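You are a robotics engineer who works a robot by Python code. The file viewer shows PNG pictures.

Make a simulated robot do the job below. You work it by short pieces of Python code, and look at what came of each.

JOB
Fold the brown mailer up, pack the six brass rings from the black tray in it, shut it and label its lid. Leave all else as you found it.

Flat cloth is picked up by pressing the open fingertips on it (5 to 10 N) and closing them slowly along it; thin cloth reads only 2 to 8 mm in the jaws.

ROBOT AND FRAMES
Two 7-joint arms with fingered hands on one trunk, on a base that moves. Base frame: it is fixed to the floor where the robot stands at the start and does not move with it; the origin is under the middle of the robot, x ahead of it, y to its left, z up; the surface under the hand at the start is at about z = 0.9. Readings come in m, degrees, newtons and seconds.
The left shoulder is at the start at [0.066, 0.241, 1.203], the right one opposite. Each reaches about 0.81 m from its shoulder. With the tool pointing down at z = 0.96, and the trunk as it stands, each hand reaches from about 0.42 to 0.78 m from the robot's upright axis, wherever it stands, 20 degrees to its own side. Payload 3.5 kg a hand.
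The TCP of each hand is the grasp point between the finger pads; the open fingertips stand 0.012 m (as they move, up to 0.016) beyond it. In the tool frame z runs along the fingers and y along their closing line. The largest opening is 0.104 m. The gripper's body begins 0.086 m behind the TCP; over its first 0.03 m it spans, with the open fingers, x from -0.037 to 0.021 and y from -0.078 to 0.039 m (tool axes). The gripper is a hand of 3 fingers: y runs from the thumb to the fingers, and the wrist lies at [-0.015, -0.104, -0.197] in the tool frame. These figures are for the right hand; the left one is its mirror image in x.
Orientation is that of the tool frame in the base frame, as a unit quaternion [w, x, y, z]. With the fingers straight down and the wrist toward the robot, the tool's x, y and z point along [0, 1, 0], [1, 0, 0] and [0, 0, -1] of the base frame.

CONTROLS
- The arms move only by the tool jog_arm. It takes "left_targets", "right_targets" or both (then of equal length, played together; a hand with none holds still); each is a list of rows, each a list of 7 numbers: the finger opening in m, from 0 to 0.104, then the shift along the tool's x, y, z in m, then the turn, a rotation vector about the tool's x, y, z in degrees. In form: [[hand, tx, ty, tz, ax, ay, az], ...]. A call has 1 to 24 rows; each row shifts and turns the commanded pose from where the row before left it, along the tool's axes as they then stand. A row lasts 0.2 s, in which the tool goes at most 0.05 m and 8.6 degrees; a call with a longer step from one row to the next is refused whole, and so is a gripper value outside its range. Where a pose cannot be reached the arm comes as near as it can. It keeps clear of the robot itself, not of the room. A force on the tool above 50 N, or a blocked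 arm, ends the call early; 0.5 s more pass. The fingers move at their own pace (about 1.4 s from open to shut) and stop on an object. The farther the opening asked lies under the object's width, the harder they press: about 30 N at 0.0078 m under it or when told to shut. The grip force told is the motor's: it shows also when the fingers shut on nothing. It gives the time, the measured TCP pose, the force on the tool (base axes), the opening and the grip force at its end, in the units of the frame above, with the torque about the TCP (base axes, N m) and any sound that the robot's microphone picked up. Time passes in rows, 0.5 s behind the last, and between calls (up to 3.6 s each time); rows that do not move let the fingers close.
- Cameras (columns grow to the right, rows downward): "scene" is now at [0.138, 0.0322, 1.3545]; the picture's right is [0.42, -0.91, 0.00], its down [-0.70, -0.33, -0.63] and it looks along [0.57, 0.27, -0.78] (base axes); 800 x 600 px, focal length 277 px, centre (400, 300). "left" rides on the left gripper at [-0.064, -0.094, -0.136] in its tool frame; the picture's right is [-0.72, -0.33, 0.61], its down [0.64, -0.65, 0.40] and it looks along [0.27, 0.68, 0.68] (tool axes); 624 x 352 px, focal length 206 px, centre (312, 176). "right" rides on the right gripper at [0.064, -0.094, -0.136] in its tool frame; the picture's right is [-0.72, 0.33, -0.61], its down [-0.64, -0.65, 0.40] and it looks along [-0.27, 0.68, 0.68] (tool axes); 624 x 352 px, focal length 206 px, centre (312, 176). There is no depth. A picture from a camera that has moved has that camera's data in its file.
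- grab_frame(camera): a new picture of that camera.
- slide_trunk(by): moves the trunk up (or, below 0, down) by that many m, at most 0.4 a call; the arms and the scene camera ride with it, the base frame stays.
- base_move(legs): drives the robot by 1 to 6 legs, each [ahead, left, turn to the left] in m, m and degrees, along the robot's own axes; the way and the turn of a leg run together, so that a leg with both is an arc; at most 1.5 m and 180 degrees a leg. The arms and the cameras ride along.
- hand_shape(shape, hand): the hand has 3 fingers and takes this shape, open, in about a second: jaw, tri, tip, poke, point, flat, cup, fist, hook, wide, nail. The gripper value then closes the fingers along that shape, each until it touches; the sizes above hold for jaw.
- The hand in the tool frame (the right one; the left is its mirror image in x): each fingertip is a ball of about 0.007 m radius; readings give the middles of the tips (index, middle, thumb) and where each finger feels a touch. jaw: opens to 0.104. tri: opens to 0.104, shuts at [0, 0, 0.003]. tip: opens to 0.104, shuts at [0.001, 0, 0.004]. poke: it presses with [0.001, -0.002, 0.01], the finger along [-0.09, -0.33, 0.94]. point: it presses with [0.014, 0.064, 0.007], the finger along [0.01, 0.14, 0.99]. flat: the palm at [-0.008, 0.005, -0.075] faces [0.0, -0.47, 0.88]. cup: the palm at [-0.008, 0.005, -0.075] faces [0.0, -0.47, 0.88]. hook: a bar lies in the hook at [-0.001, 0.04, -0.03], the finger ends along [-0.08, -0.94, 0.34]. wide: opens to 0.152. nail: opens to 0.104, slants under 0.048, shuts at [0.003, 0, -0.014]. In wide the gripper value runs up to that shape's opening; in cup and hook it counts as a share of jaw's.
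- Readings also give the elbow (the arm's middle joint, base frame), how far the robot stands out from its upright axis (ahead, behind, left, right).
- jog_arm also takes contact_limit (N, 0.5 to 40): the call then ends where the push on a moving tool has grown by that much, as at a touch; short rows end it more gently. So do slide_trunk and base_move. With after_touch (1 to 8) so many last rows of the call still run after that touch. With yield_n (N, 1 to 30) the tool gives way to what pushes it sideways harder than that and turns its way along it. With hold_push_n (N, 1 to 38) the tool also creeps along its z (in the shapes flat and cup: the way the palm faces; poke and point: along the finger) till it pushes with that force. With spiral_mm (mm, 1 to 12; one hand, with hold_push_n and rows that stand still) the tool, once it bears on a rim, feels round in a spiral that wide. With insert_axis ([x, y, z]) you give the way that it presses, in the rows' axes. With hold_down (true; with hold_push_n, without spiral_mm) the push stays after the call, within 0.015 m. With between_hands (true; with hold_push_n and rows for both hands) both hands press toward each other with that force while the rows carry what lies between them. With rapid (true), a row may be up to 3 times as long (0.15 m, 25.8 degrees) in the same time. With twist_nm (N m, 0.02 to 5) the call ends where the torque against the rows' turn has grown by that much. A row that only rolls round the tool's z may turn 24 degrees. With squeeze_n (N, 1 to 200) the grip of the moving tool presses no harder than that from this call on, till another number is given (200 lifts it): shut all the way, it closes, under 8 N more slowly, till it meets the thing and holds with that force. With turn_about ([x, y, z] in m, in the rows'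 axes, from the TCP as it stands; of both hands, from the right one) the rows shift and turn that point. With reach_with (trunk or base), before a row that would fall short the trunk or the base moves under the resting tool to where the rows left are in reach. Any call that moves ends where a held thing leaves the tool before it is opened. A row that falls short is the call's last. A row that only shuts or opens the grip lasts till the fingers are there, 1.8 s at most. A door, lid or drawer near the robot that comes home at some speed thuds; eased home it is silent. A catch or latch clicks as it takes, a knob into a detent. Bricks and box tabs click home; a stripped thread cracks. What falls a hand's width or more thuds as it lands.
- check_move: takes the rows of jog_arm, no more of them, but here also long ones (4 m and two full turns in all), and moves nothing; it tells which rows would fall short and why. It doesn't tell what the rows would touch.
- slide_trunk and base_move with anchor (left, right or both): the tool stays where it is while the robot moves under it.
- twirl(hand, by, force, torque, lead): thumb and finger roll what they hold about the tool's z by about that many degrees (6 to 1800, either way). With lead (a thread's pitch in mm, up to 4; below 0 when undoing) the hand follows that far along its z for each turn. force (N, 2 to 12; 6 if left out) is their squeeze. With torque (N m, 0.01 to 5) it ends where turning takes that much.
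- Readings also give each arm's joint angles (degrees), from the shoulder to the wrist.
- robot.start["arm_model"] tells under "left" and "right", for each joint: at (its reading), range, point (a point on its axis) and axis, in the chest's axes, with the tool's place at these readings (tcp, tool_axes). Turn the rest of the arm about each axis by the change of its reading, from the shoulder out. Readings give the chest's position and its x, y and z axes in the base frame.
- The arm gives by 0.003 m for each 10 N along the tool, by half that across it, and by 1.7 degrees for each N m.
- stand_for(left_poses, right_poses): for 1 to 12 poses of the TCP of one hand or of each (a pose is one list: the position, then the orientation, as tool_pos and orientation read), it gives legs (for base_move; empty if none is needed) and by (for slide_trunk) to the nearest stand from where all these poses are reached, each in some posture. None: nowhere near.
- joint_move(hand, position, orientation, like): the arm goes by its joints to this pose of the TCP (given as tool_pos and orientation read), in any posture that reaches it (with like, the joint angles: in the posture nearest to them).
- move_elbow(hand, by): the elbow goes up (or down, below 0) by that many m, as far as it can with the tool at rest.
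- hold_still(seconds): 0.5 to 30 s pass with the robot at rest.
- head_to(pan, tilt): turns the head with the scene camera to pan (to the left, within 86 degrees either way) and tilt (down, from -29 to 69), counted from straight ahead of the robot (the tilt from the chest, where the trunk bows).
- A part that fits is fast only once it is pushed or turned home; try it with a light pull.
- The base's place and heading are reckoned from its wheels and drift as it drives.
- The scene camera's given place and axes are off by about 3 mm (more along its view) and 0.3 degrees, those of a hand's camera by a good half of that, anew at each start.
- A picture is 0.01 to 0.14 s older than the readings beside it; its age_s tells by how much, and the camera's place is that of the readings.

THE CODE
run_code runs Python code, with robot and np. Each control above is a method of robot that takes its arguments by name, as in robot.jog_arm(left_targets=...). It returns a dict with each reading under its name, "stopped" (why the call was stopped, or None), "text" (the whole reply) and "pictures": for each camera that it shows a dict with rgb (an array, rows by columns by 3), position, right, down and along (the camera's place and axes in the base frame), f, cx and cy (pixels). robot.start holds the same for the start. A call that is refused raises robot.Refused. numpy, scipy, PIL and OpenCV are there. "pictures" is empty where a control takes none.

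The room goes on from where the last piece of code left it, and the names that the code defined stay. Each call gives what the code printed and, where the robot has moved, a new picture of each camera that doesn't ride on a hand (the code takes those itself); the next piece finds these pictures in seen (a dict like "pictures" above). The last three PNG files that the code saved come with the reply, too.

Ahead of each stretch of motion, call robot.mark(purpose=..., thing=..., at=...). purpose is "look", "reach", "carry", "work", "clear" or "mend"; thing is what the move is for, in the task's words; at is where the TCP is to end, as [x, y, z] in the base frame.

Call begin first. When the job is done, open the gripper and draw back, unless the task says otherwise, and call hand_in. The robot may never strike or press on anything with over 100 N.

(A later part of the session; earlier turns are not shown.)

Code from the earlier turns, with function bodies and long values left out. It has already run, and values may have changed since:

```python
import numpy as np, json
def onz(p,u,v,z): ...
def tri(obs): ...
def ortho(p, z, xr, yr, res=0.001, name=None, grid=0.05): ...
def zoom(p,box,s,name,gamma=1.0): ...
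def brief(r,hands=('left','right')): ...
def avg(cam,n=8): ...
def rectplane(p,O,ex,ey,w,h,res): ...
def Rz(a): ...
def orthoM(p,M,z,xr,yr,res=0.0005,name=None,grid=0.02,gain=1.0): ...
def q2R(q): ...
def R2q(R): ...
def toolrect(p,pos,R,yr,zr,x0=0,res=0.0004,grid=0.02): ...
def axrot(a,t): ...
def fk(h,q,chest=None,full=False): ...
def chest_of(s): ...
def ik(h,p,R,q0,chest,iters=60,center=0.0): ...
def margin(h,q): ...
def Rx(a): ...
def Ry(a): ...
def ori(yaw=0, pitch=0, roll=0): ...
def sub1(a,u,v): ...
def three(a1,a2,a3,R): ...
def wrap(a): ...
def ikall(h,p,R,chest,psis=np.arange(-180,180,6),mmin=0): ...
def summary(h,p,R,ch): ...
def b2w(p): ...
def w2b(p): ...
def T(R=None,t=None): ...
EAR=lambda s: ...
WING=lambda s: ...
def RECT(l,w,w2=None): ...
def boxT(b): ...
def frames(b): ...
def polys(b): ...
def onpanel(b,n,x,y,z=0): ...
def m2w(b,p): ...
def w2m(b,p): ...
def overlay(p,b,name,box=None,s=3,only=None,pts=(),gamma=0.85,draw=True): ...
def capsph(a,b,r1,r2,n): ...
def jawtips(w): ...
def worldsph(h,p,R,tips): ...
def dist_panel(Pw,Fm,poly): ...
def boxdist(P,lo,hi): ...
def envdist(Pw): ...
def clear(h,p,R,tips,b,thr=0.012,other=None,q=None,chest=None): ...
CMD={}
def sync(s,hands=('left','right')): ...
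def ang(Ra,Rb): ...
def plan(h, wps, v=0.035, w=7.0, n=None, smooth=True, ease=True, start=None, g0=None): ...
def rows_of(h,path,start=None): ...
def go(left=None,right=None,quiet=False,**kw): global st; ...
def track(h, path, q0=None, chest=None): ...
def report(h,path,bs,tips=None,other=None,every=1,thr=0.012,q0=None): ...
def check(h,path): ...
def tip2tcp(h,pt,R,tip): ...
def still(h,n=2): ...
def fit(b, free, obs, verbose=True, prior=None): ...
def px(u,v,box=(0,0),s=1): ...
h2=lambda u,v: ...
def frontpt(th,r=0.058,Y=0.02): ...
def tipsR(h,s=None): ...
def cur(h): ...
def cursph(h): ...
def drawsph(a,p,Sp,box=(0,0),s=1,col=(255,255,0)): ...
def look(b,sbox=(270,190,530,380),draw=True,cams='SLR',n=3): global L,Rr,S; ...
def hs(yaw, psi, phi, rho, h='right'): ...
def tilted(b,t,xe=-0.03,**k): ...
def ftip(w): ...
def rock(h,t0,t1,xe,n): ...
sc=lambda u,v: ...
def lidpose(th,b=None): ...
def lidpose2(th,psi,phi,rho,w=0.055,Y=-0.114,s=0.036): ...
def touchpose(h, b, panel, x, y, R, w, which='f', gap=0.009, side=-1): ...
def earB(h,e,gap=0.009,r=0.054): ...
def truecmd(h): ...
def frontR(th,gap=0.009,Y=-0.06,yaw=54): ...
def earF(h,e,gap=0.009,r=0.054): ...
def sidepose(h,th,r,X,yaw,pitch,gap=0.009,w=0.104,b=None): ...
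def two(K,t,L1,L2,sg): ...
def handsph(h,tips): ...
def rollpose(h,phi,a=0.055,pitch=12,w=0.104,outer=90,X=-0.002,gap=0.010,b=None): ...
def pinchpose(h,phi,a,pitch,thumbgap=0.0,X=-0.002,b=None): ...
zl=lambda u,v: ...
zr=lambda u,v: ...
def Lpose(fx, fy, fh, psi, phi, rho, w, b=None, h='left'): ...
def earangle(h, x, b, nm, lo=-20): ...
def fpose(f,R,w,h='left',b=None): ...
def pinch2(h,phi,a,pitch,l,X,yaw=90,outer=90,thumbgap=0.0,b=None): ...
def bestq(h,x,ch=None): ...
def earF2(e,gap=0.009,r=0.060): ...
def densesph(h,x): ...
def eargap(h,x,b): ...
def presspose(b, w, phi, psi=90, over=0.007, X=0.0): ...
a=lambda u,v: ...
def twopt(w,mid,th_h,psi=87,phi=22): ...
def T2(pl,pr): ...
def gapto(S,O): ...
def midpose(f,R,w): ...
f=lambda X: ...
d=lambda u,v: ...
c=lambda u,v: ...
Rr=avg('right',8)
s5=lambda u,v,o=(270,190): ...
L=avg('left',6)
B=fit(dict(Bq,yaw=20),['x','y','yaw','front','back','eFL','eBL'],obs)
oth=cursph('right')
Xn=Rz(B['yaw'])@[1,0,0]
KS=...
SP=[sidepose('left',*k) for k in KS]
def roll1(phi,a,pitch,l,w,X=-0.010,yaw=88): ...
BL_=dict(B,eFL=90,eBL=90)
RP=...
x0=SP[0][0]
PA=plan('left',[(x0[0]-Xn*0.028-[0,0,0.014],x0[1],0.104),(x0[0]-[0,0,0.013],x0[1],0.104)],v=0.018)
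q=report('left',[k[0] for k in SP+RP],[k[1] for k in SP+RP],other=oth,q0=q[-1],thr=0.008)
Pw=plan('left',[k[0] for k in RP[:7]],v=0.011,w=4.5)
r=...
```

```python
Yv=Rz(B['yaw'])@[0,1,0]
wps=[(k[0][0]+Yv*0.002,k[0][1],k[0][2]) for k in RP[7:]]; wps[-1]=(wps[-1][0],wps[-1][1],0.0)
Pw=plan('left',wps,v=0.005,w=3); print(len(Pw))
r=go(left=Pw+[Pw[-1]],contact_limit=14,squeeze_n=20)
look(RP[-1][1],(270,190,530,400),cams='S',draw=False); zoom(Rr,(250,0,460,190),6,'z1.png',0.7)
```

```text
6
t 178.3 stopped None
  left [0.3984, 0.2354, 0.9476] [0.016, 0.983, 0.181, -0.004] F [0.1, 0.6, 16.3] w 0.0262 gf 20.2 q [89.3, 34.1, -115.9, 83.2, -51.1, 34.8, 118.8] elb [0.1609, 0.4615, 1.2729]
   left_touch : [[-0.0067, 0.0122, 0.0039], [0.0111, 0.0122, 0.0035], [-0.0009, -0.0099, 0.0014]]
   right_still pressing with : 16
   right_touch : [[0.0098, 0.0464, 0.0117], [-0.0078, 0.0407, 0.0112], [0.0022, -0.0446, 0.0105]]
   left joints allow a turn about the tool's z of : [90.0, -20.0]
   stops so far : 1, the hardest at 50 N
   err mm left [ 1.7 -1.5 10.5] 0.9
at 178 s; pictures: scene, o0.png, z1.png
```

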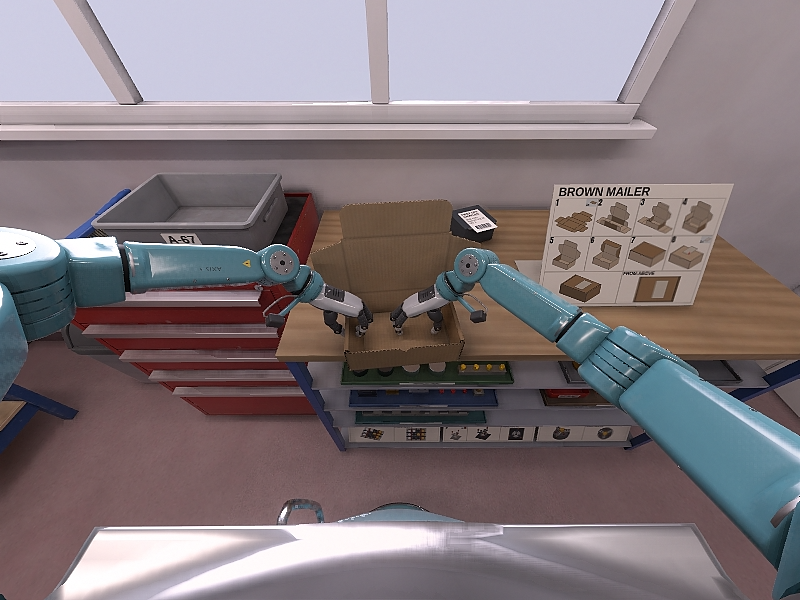

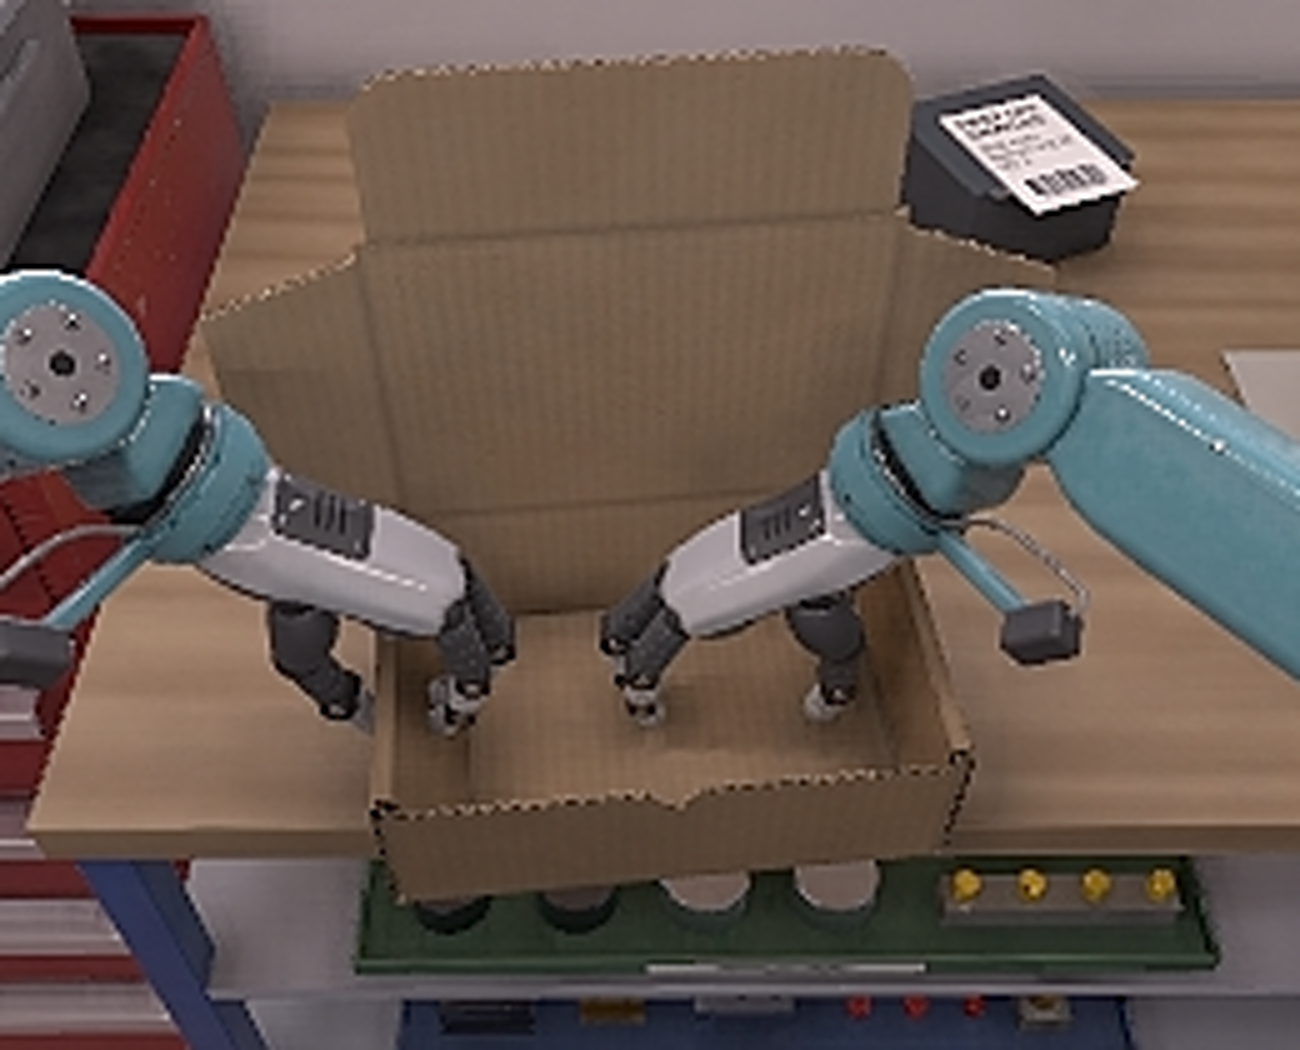

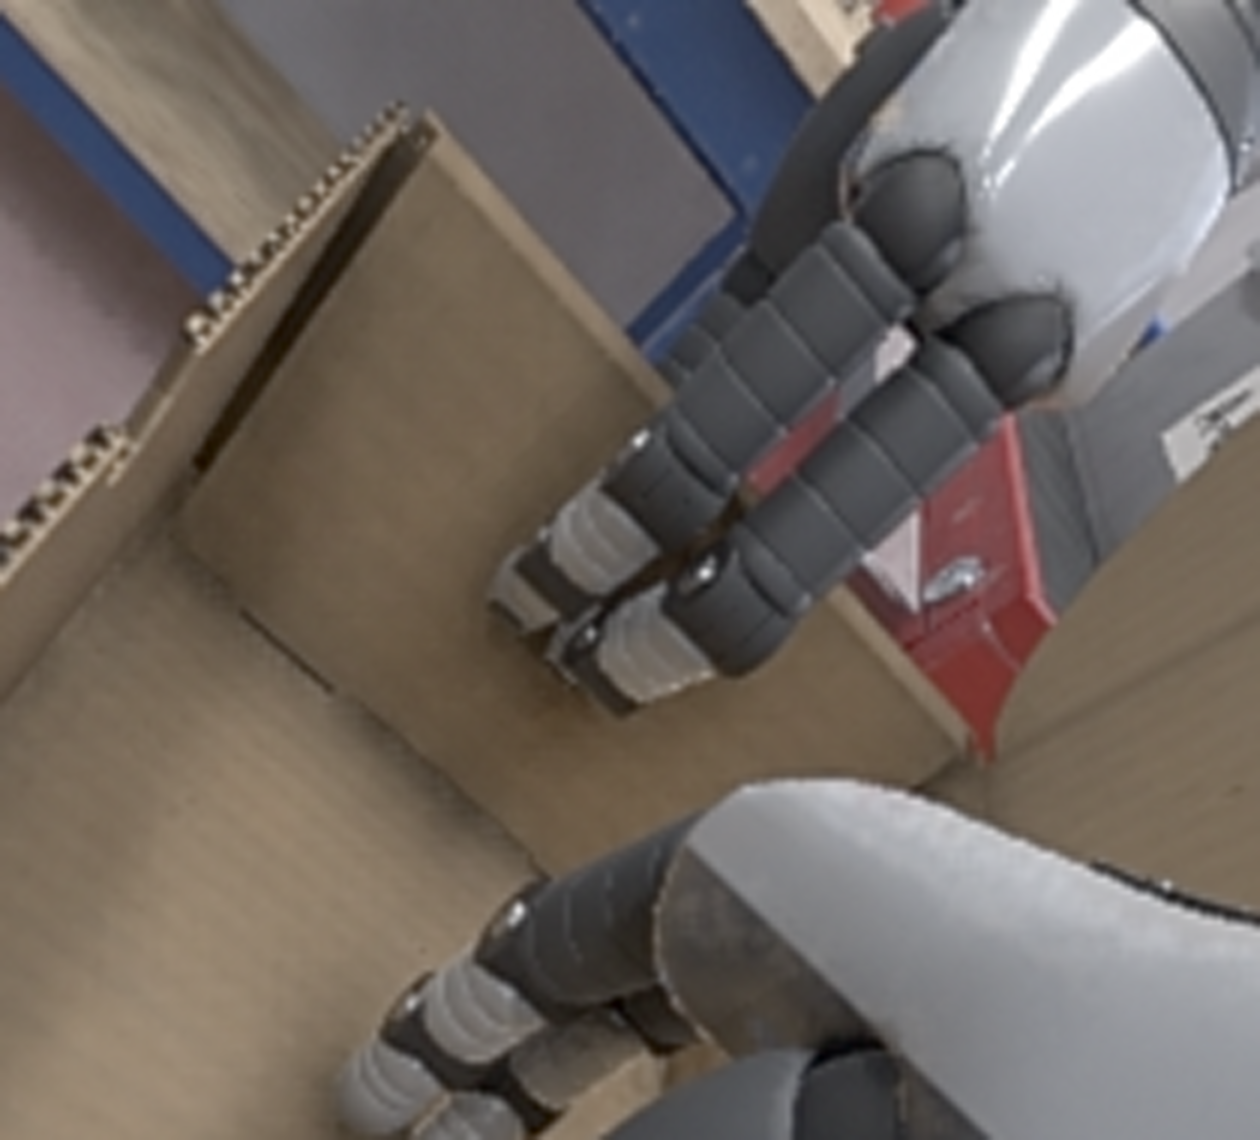

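```python
import inspect
look(B,draw=False)
```

```text
at 178 s; pictures: o0.png, o1.png, o2.png
```

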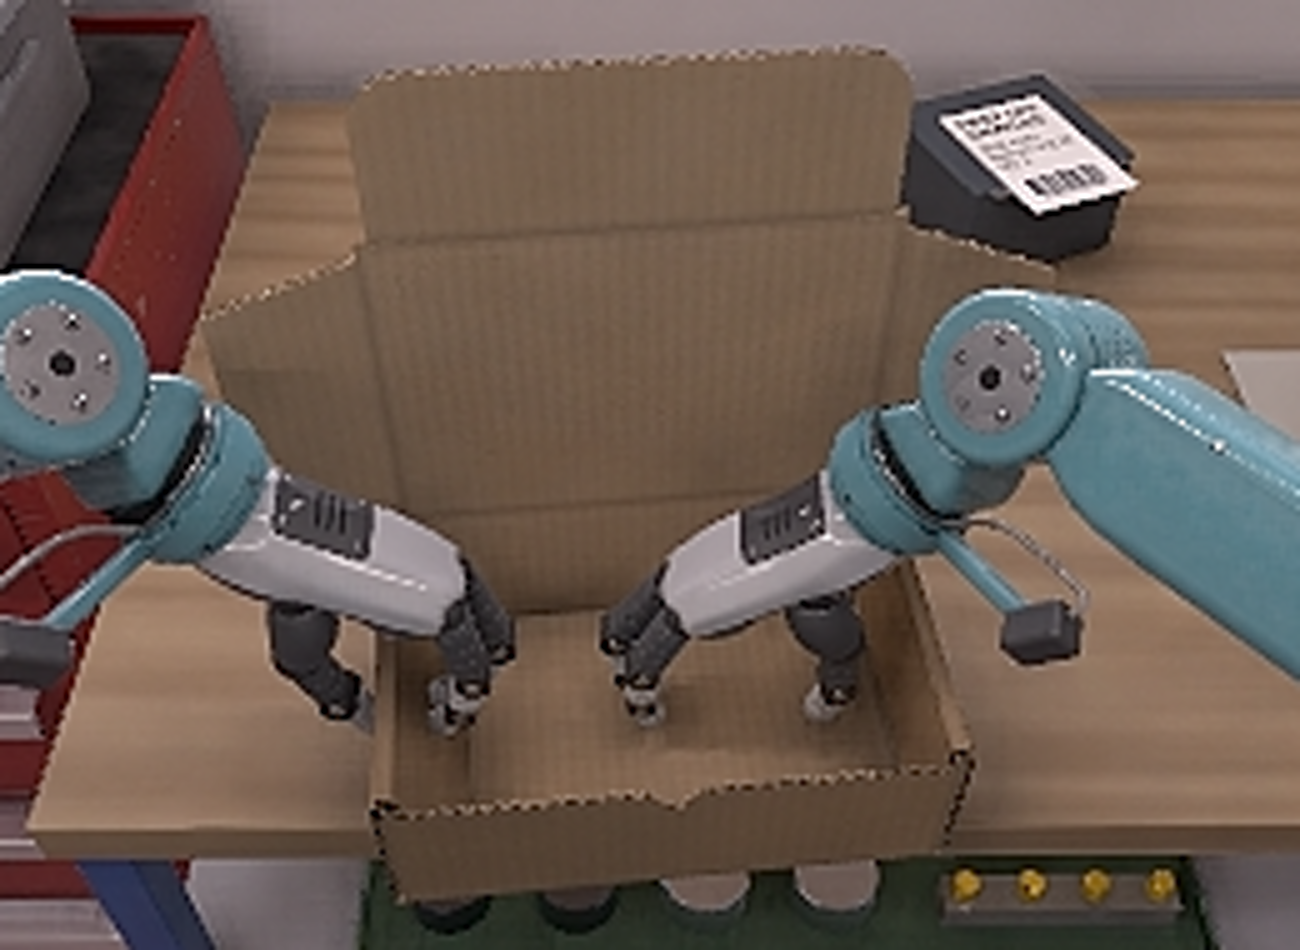

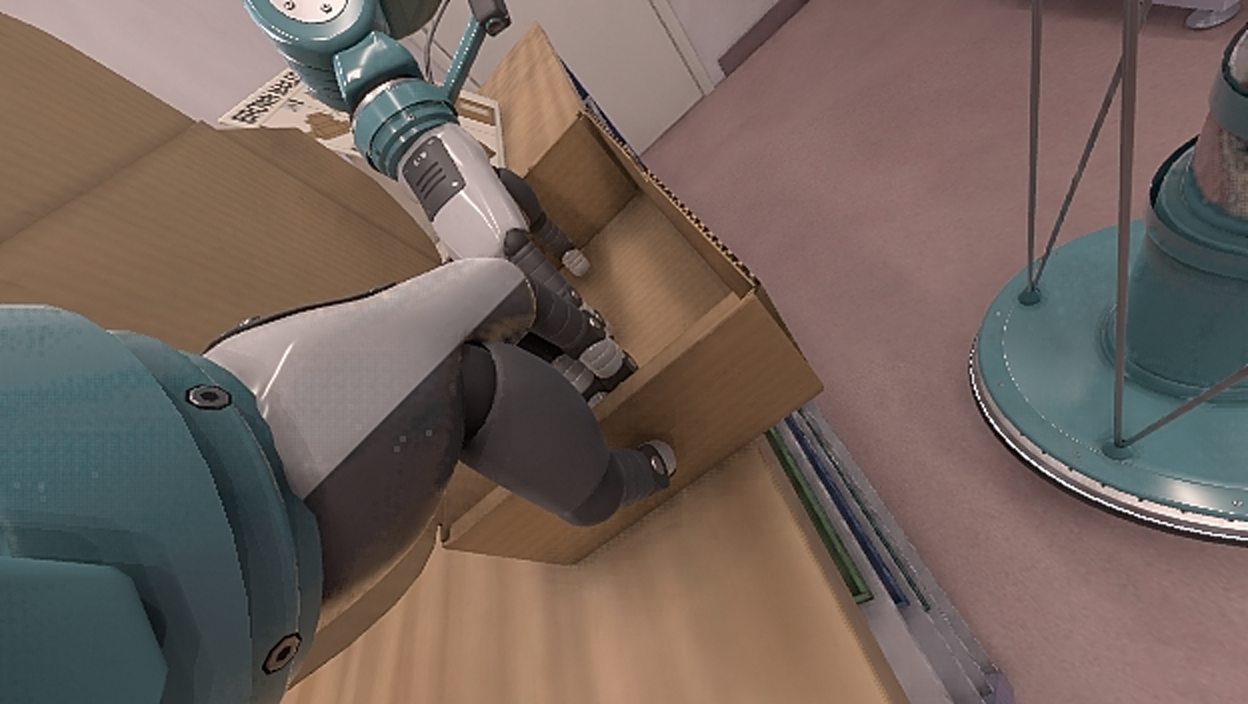

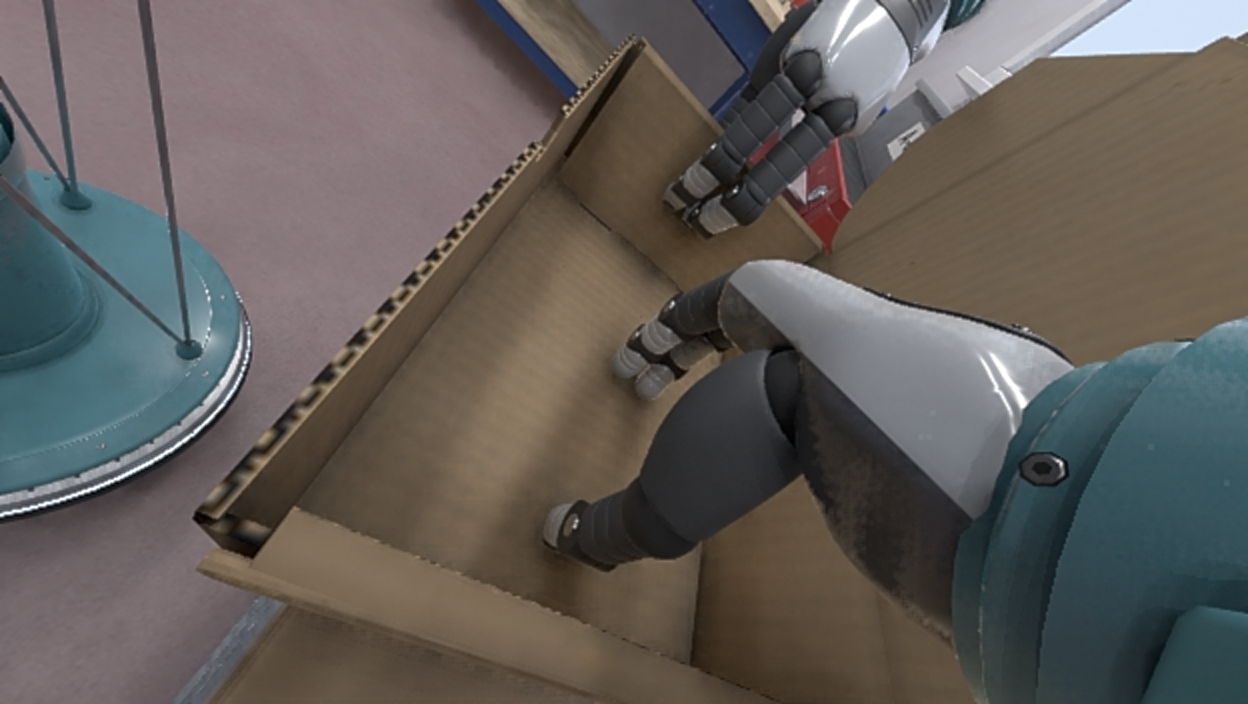

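```python
Rr=avg('right',6)
zoom(Rr,(260,10,440,170),6,'z0.png',0.7)
print(truecmd.__doc__, go.__doc__, plan.__doc__)
import dis
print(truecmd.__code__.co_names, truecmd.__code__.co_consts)
```

```text
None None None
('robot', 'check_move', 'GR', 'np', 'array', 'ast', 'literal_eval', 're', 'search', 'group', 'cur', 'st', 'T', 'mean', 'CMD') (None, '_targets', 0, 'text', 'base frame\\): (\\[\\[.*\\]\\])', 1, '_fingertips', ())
at 178 s; pictures: z0.png
```

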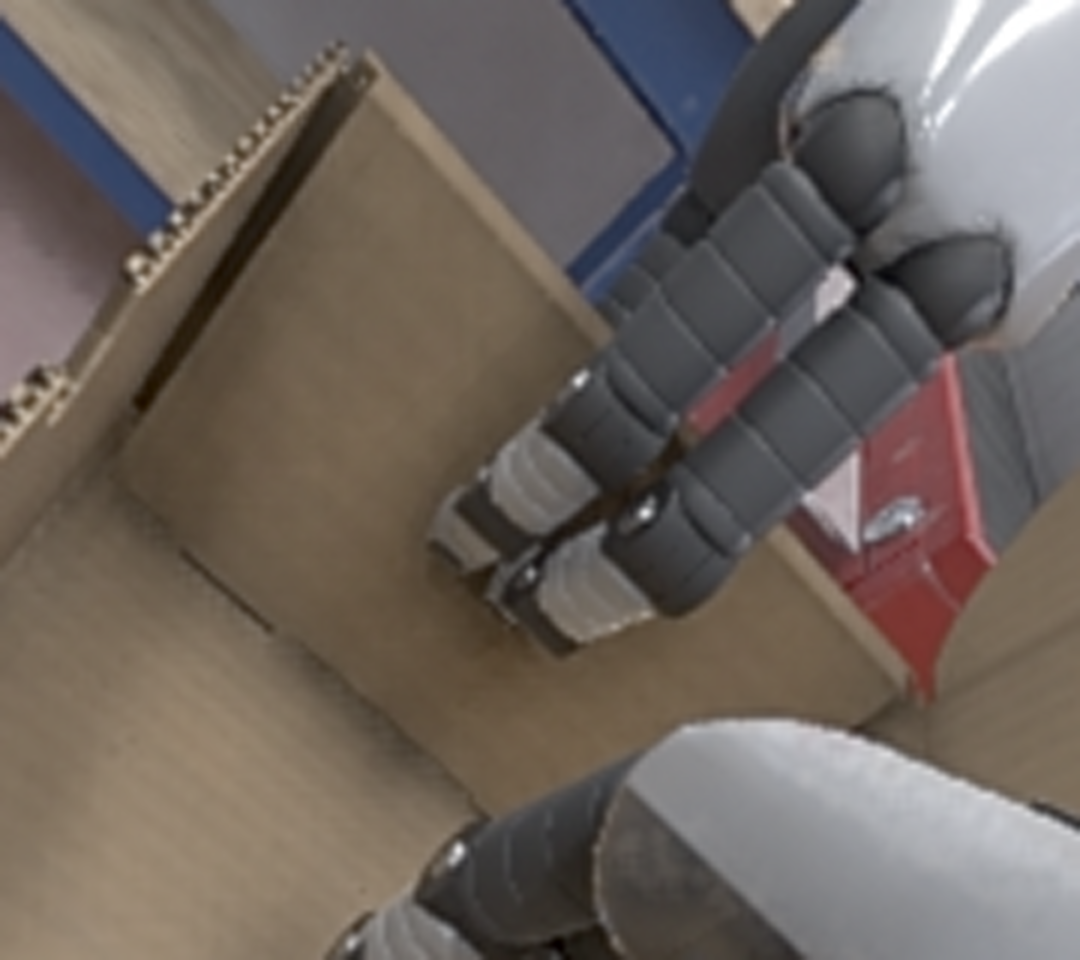

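```python
truecmd('left')
print(CMD['left'][0], cur('left')[0])
p,R=cur('left')
tgt=p+np.array([0,0,0.002])
robot.mark(purpose='work',thing='brown mailer (left inner panel)',at=list(map(float,tgt)))
path=plan('left',[(tgt,CMD['left'][1],0.0)],n=4)
path=path+[path[-1]]*3
r=go(left=path,squeeze_n=30)
print(r.get('heard'))
print(r['left_fingertips'],r.get('left_touch'))
```

```text
[0.39581955 0.23700252 0.9384107 ] [0.3984 0.2354 0.9476]
t 180.1 stopped None
  left [0.3969, 0.2352, 0.9487] [0.01, 0.984, 0.178, -0.007] F [-2.8, 0.7, -0.9] w 0.0197 gf 29.6 q [90.2, 33.8, -116.6, 83.7, -51.6, 35.2, 119.8] elb [0.1636, 0.4588, 1.2787]
   left_mean force : [-2.38, -0.22, 0.09]
   left_touch : [[-0.0036, 0.0095, 0.0041], [0.0119, 0.0113, 0.0045], [0.0013, -0.0095, 0.0005]]
   right_mean force : [-0.39, 0.69, 16.57]
   right_still pressing with : 16
   right_touch : [[0.0107, 0.0463, 0.0113], [-0.0071, 0.0411, 0.0108], [0.0044, -0.0452, 0.011]]
   left joints allow a turn about the tool's z of : [90.0, -20.0]
   stops so far : 1, the hardest at 50 N
   err mm left [-1.5 -0.2 -0.9] 0.8
None
[[-0.0025, 0.0134, 0.0034], [0.0113, 0.015, 0.002], [0.0012, -0.0137, 0.0003]] [[-0.0036, 0.0095, 0.0041], [0.0119, 0.0113, 0.0045], [0.0013, -0.0095, 0.0005]]
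at 180 s; pictures: scene
```

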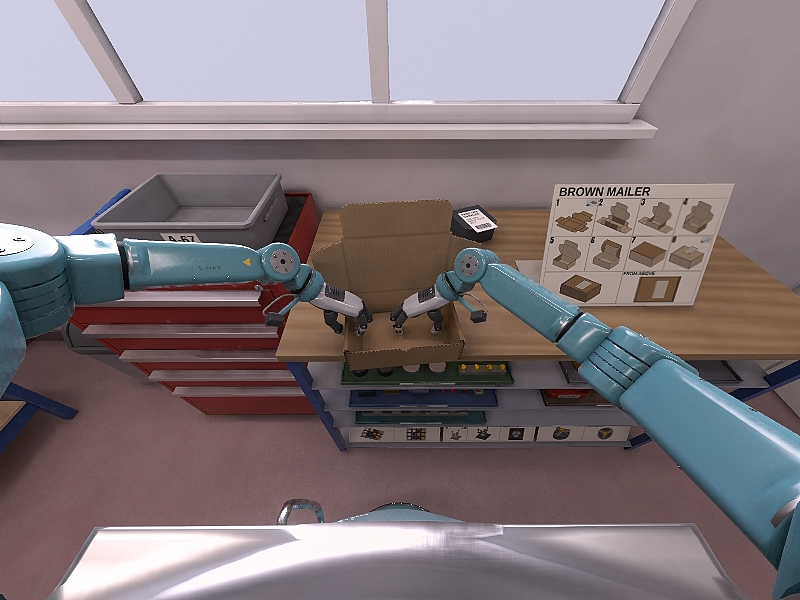

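```python
L=avg('left',6);Rr=avg('right',6);S=avg('scene',6)
zoom(Rr,(260,10,440,170),6,'z0.png',0.7)
zoom(L,(200,110,430,300),5,'z1.png',0.7)
zoom(S,(320,290,400,380),11,'z2.png',0.7)
```

```text
at 180 s; pictures: z0.png, z1.png, z2.png
```

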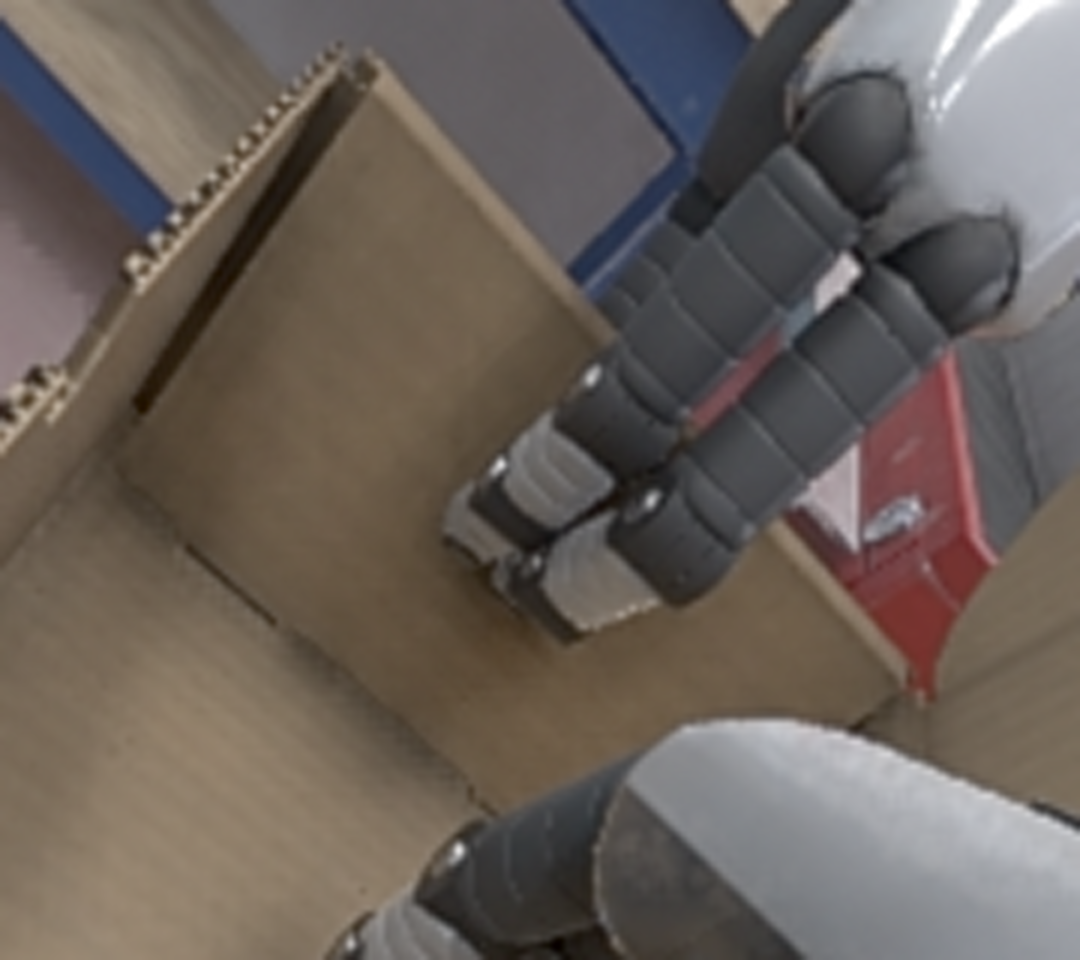

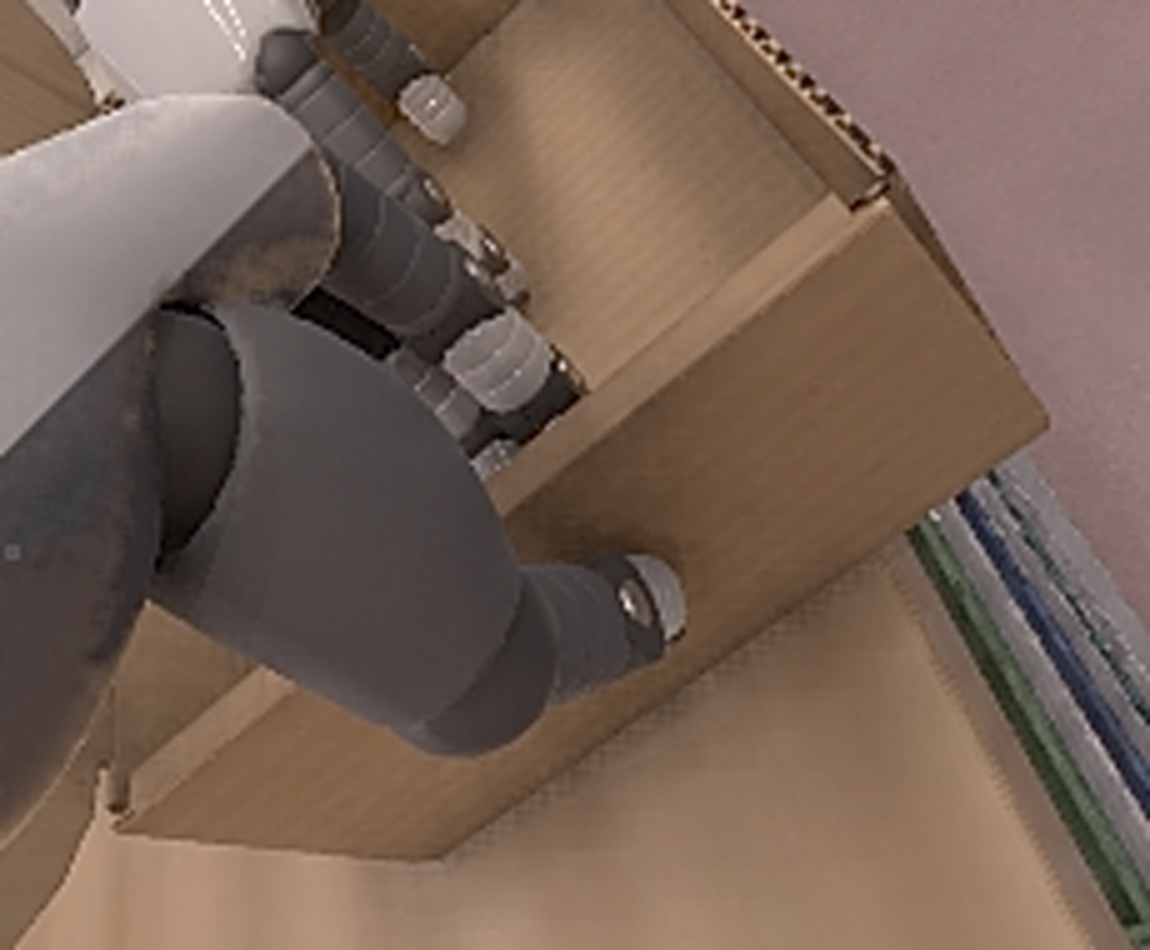

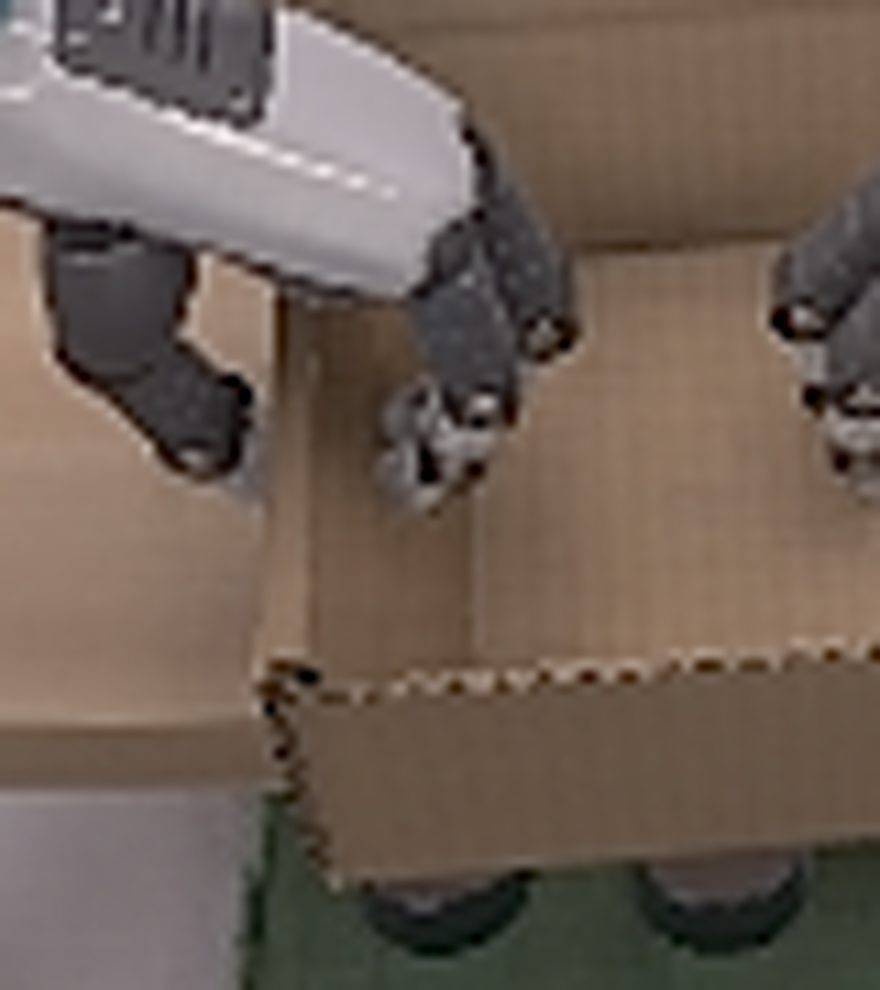

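```python
for uv in [(118,462),(186,546),(276,622),(470,790)]:
    print(np.round(w2m(B,onz(Rr,260+uv[0]/6,10+uv[1]/6,0.903)),4))
print(np.round(w2m(B,cur('left')[0]),4), np.round(w2m(B,CMD['left'][0]),4))
b=dict(B); b.update(oL=90,lL=90,iL=75,eFL=90,eBL=90)
Yb=m2w(B,[0,1,0])-m2w(B,[0,0,0]); Xb=m2w(B,[1,0,0])-m2w(B,[0,0,0])
p0,R0=CMD['left']
p1=p0-0.004*Yb; p1[2]=0.922
pathA=plan('left',[(p0-0.004*Yb+[0,0,-0.003],R0,0.031),(p1,R0,0.031)],n=5)
for x in pathA: print(np.round(x[0],4),x[2])
report('left',pathA,b,other=None)
```

```text
[-0.073  0.102  0.003]
[-0.0534  0.0955  0.003 ]
[-0.0298  0.0962  0.003 ]
[0.0276 0.0966 0.003 ]
[-0.013   0.118   0.0487] [-0.0115  0.1176  0.0496]
[0.3997 0.2319 0.9472] 0.02523399999999995
[0.3998 0.2317 0.9416] 0.031
[0.3998 0.2317 0.9346] 0.031
[0.3998 0.2317 0.9263] 0.031
[0.3998 0.2317 0.922 ] 0.031
0 ([90, 33, -117, 83, -51, 34, 119], 30) ['thumb-eFL:7', 'thumb-oL:4', 'fing-iL:2']
1 ([89, 33, -117, 83, -51, 34, 119], 30) ['thumb-eFL:10', 'thumb-oL:7', 'fing-iL:3']
2 ([88, 33, -116, 82, -51, 34, 118], 30) ['thumb-eFL:10', 'thumb-oL:7', 'thumb-lL:10', 'fing-iL:1']
3 ([87, 32, -116, 81, -50, 33, 117], 30) ['thumb-eFL:10', 'thumb-oL:7', 'thumb-lL:7', 'fing-iL:-1']
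4 ([86, 32, -116, 80, -50, 33, 116], 30) ['fing-bench:11', 'thumb-bench:11', 'fing-base:8', 'thumb-eFL:10', 'thumb-oL:5', 'thumb-lL:5', 'fing-iL:-2', 'thumb-iL:11']
at 180 s; pictures: none, as the robot has not moved
```

```python
robot.mark(purpose='work',thing='brown mailer (left inner panel)',at=list(map(float,p1)))
r=go(left=pathA+[pathA[-1]],squeeze_n=30)
print(r.get('heard'), r['left_fingertips'])
if r['stopped'] is None:
    pathB=[(p1+0.002*Yb,R0,0.020),(p1+0.005*Yb,R0,0.010),(p1+0.008*Yb,R0,0.0),(p1+0.008*Yb,R0,0.0),(p1+0.008*Yb,R0,0.0),(p1+0.008*Yb,R0,0.0)]
    r=go(left=pathB,squeeze_n=30)
    print(r.get('heard'), r['left_fingertips'])
```

```text
t 181.8 stopped None
  left [0.3999, 0.2316, 0.9207] [0.009, 0.984, 0.18, -0.006] F [0.7, 2.0, 1.3] w 0.0307 gf 4.3 q [86.4, 32.0, -116.1, 80.2, -51.5, 33.8, 117.5] elb [0.1671, 0.4557, 1.2581]
   left_touch : [[-0.0053, 0.0155, 0.0051], [0.0108, 0.0165, 0.0053], [0.0002, -0.0125, 0.0017]]
   right_still pressing with : 16
   right_touch : [[0.0101, 0.0462, 0.011], [-0.0067, 0.0405, 0.0106], [0.0037, -0.0455, 0.0116]]
   left joints allow a turn about the tool's z of : [70.0, -20.0]
   stops so far : 1, the hardest at 50 N
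   err mm left [ 0.1 -0.1 -1.3] 0.8
None [[-0.0051, 0.021, 0.0028], [0.0112, 0.0218, 0.0032], [-0.0007, -0.0182, 0.0019]]
t 183.2 stopped None
  left [0.3965, 0.2393, 0.9215] [0.009, 0.984, 0.179, -0.007] F [-3.0, 0.9, 0.2] w 0.015 gf 29.7 q [86.0, 33.0, -115.8, 80.3, -51.2, 34.4, 116.3] elb [0.1627, 0.4555, 1.2575]
   left_mean force : [-2.02, 0.93, -0.2]
   left_touch : [[-0.0009, 0.007, 0.0016], [0.0108, 0.0073, 0.0005], [0.0013, -0.0019, -0.0002]]
   right_mean force : [0.59, 0.32, 15.51]
   right_still pressing with : 16
   right_touch : [[0.0093, 0.0458, 0.0114], [-0.0073, 0.0416, 0.0112], [0.0036, -0.0462, 0.011]]
   left joints allow a turn about the tool's z of : [70.0, -20.0]
   stops so far : 1, the hardest at 50 N
   err mm left [-0.5  0.2 -0.5] 0.9
None [[-0.0003, 0.0114, 0.0022], [0.0109, 0.0107, 0.0015], [0.0014, -0.0067, 0.0008]]
at 183 s; pictures: scene
```

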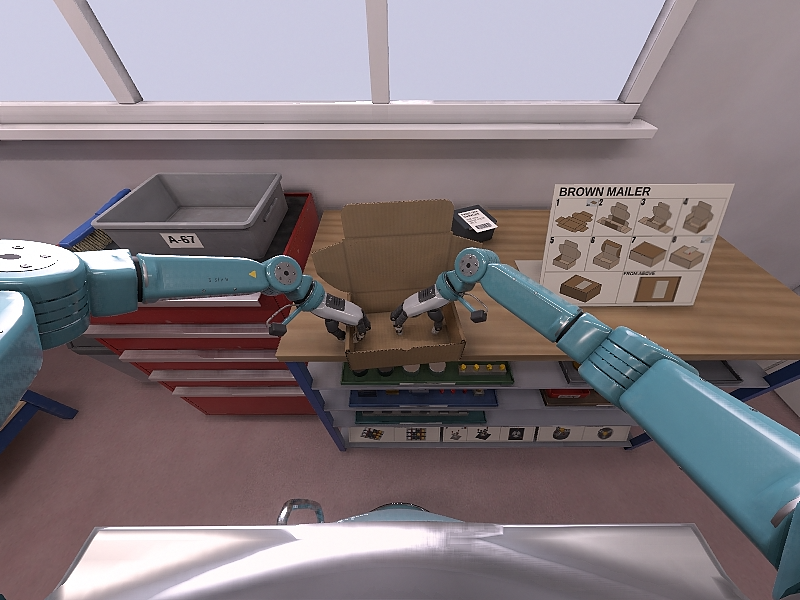

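```python
L=avg('left',6);Rr=avg('right',6);S=avg('scene',6)
zoom(Rr,(260,10,440,170),6,'z0.png',0.7)
zoom(L,(170,100,430,310),5,'z1.png',0.7)
zoom(S,(320,290,400,380),11,'z2.png',0.7)
```

```text
at 183 s; pictures: z0.png, z1.png, z2.png
```

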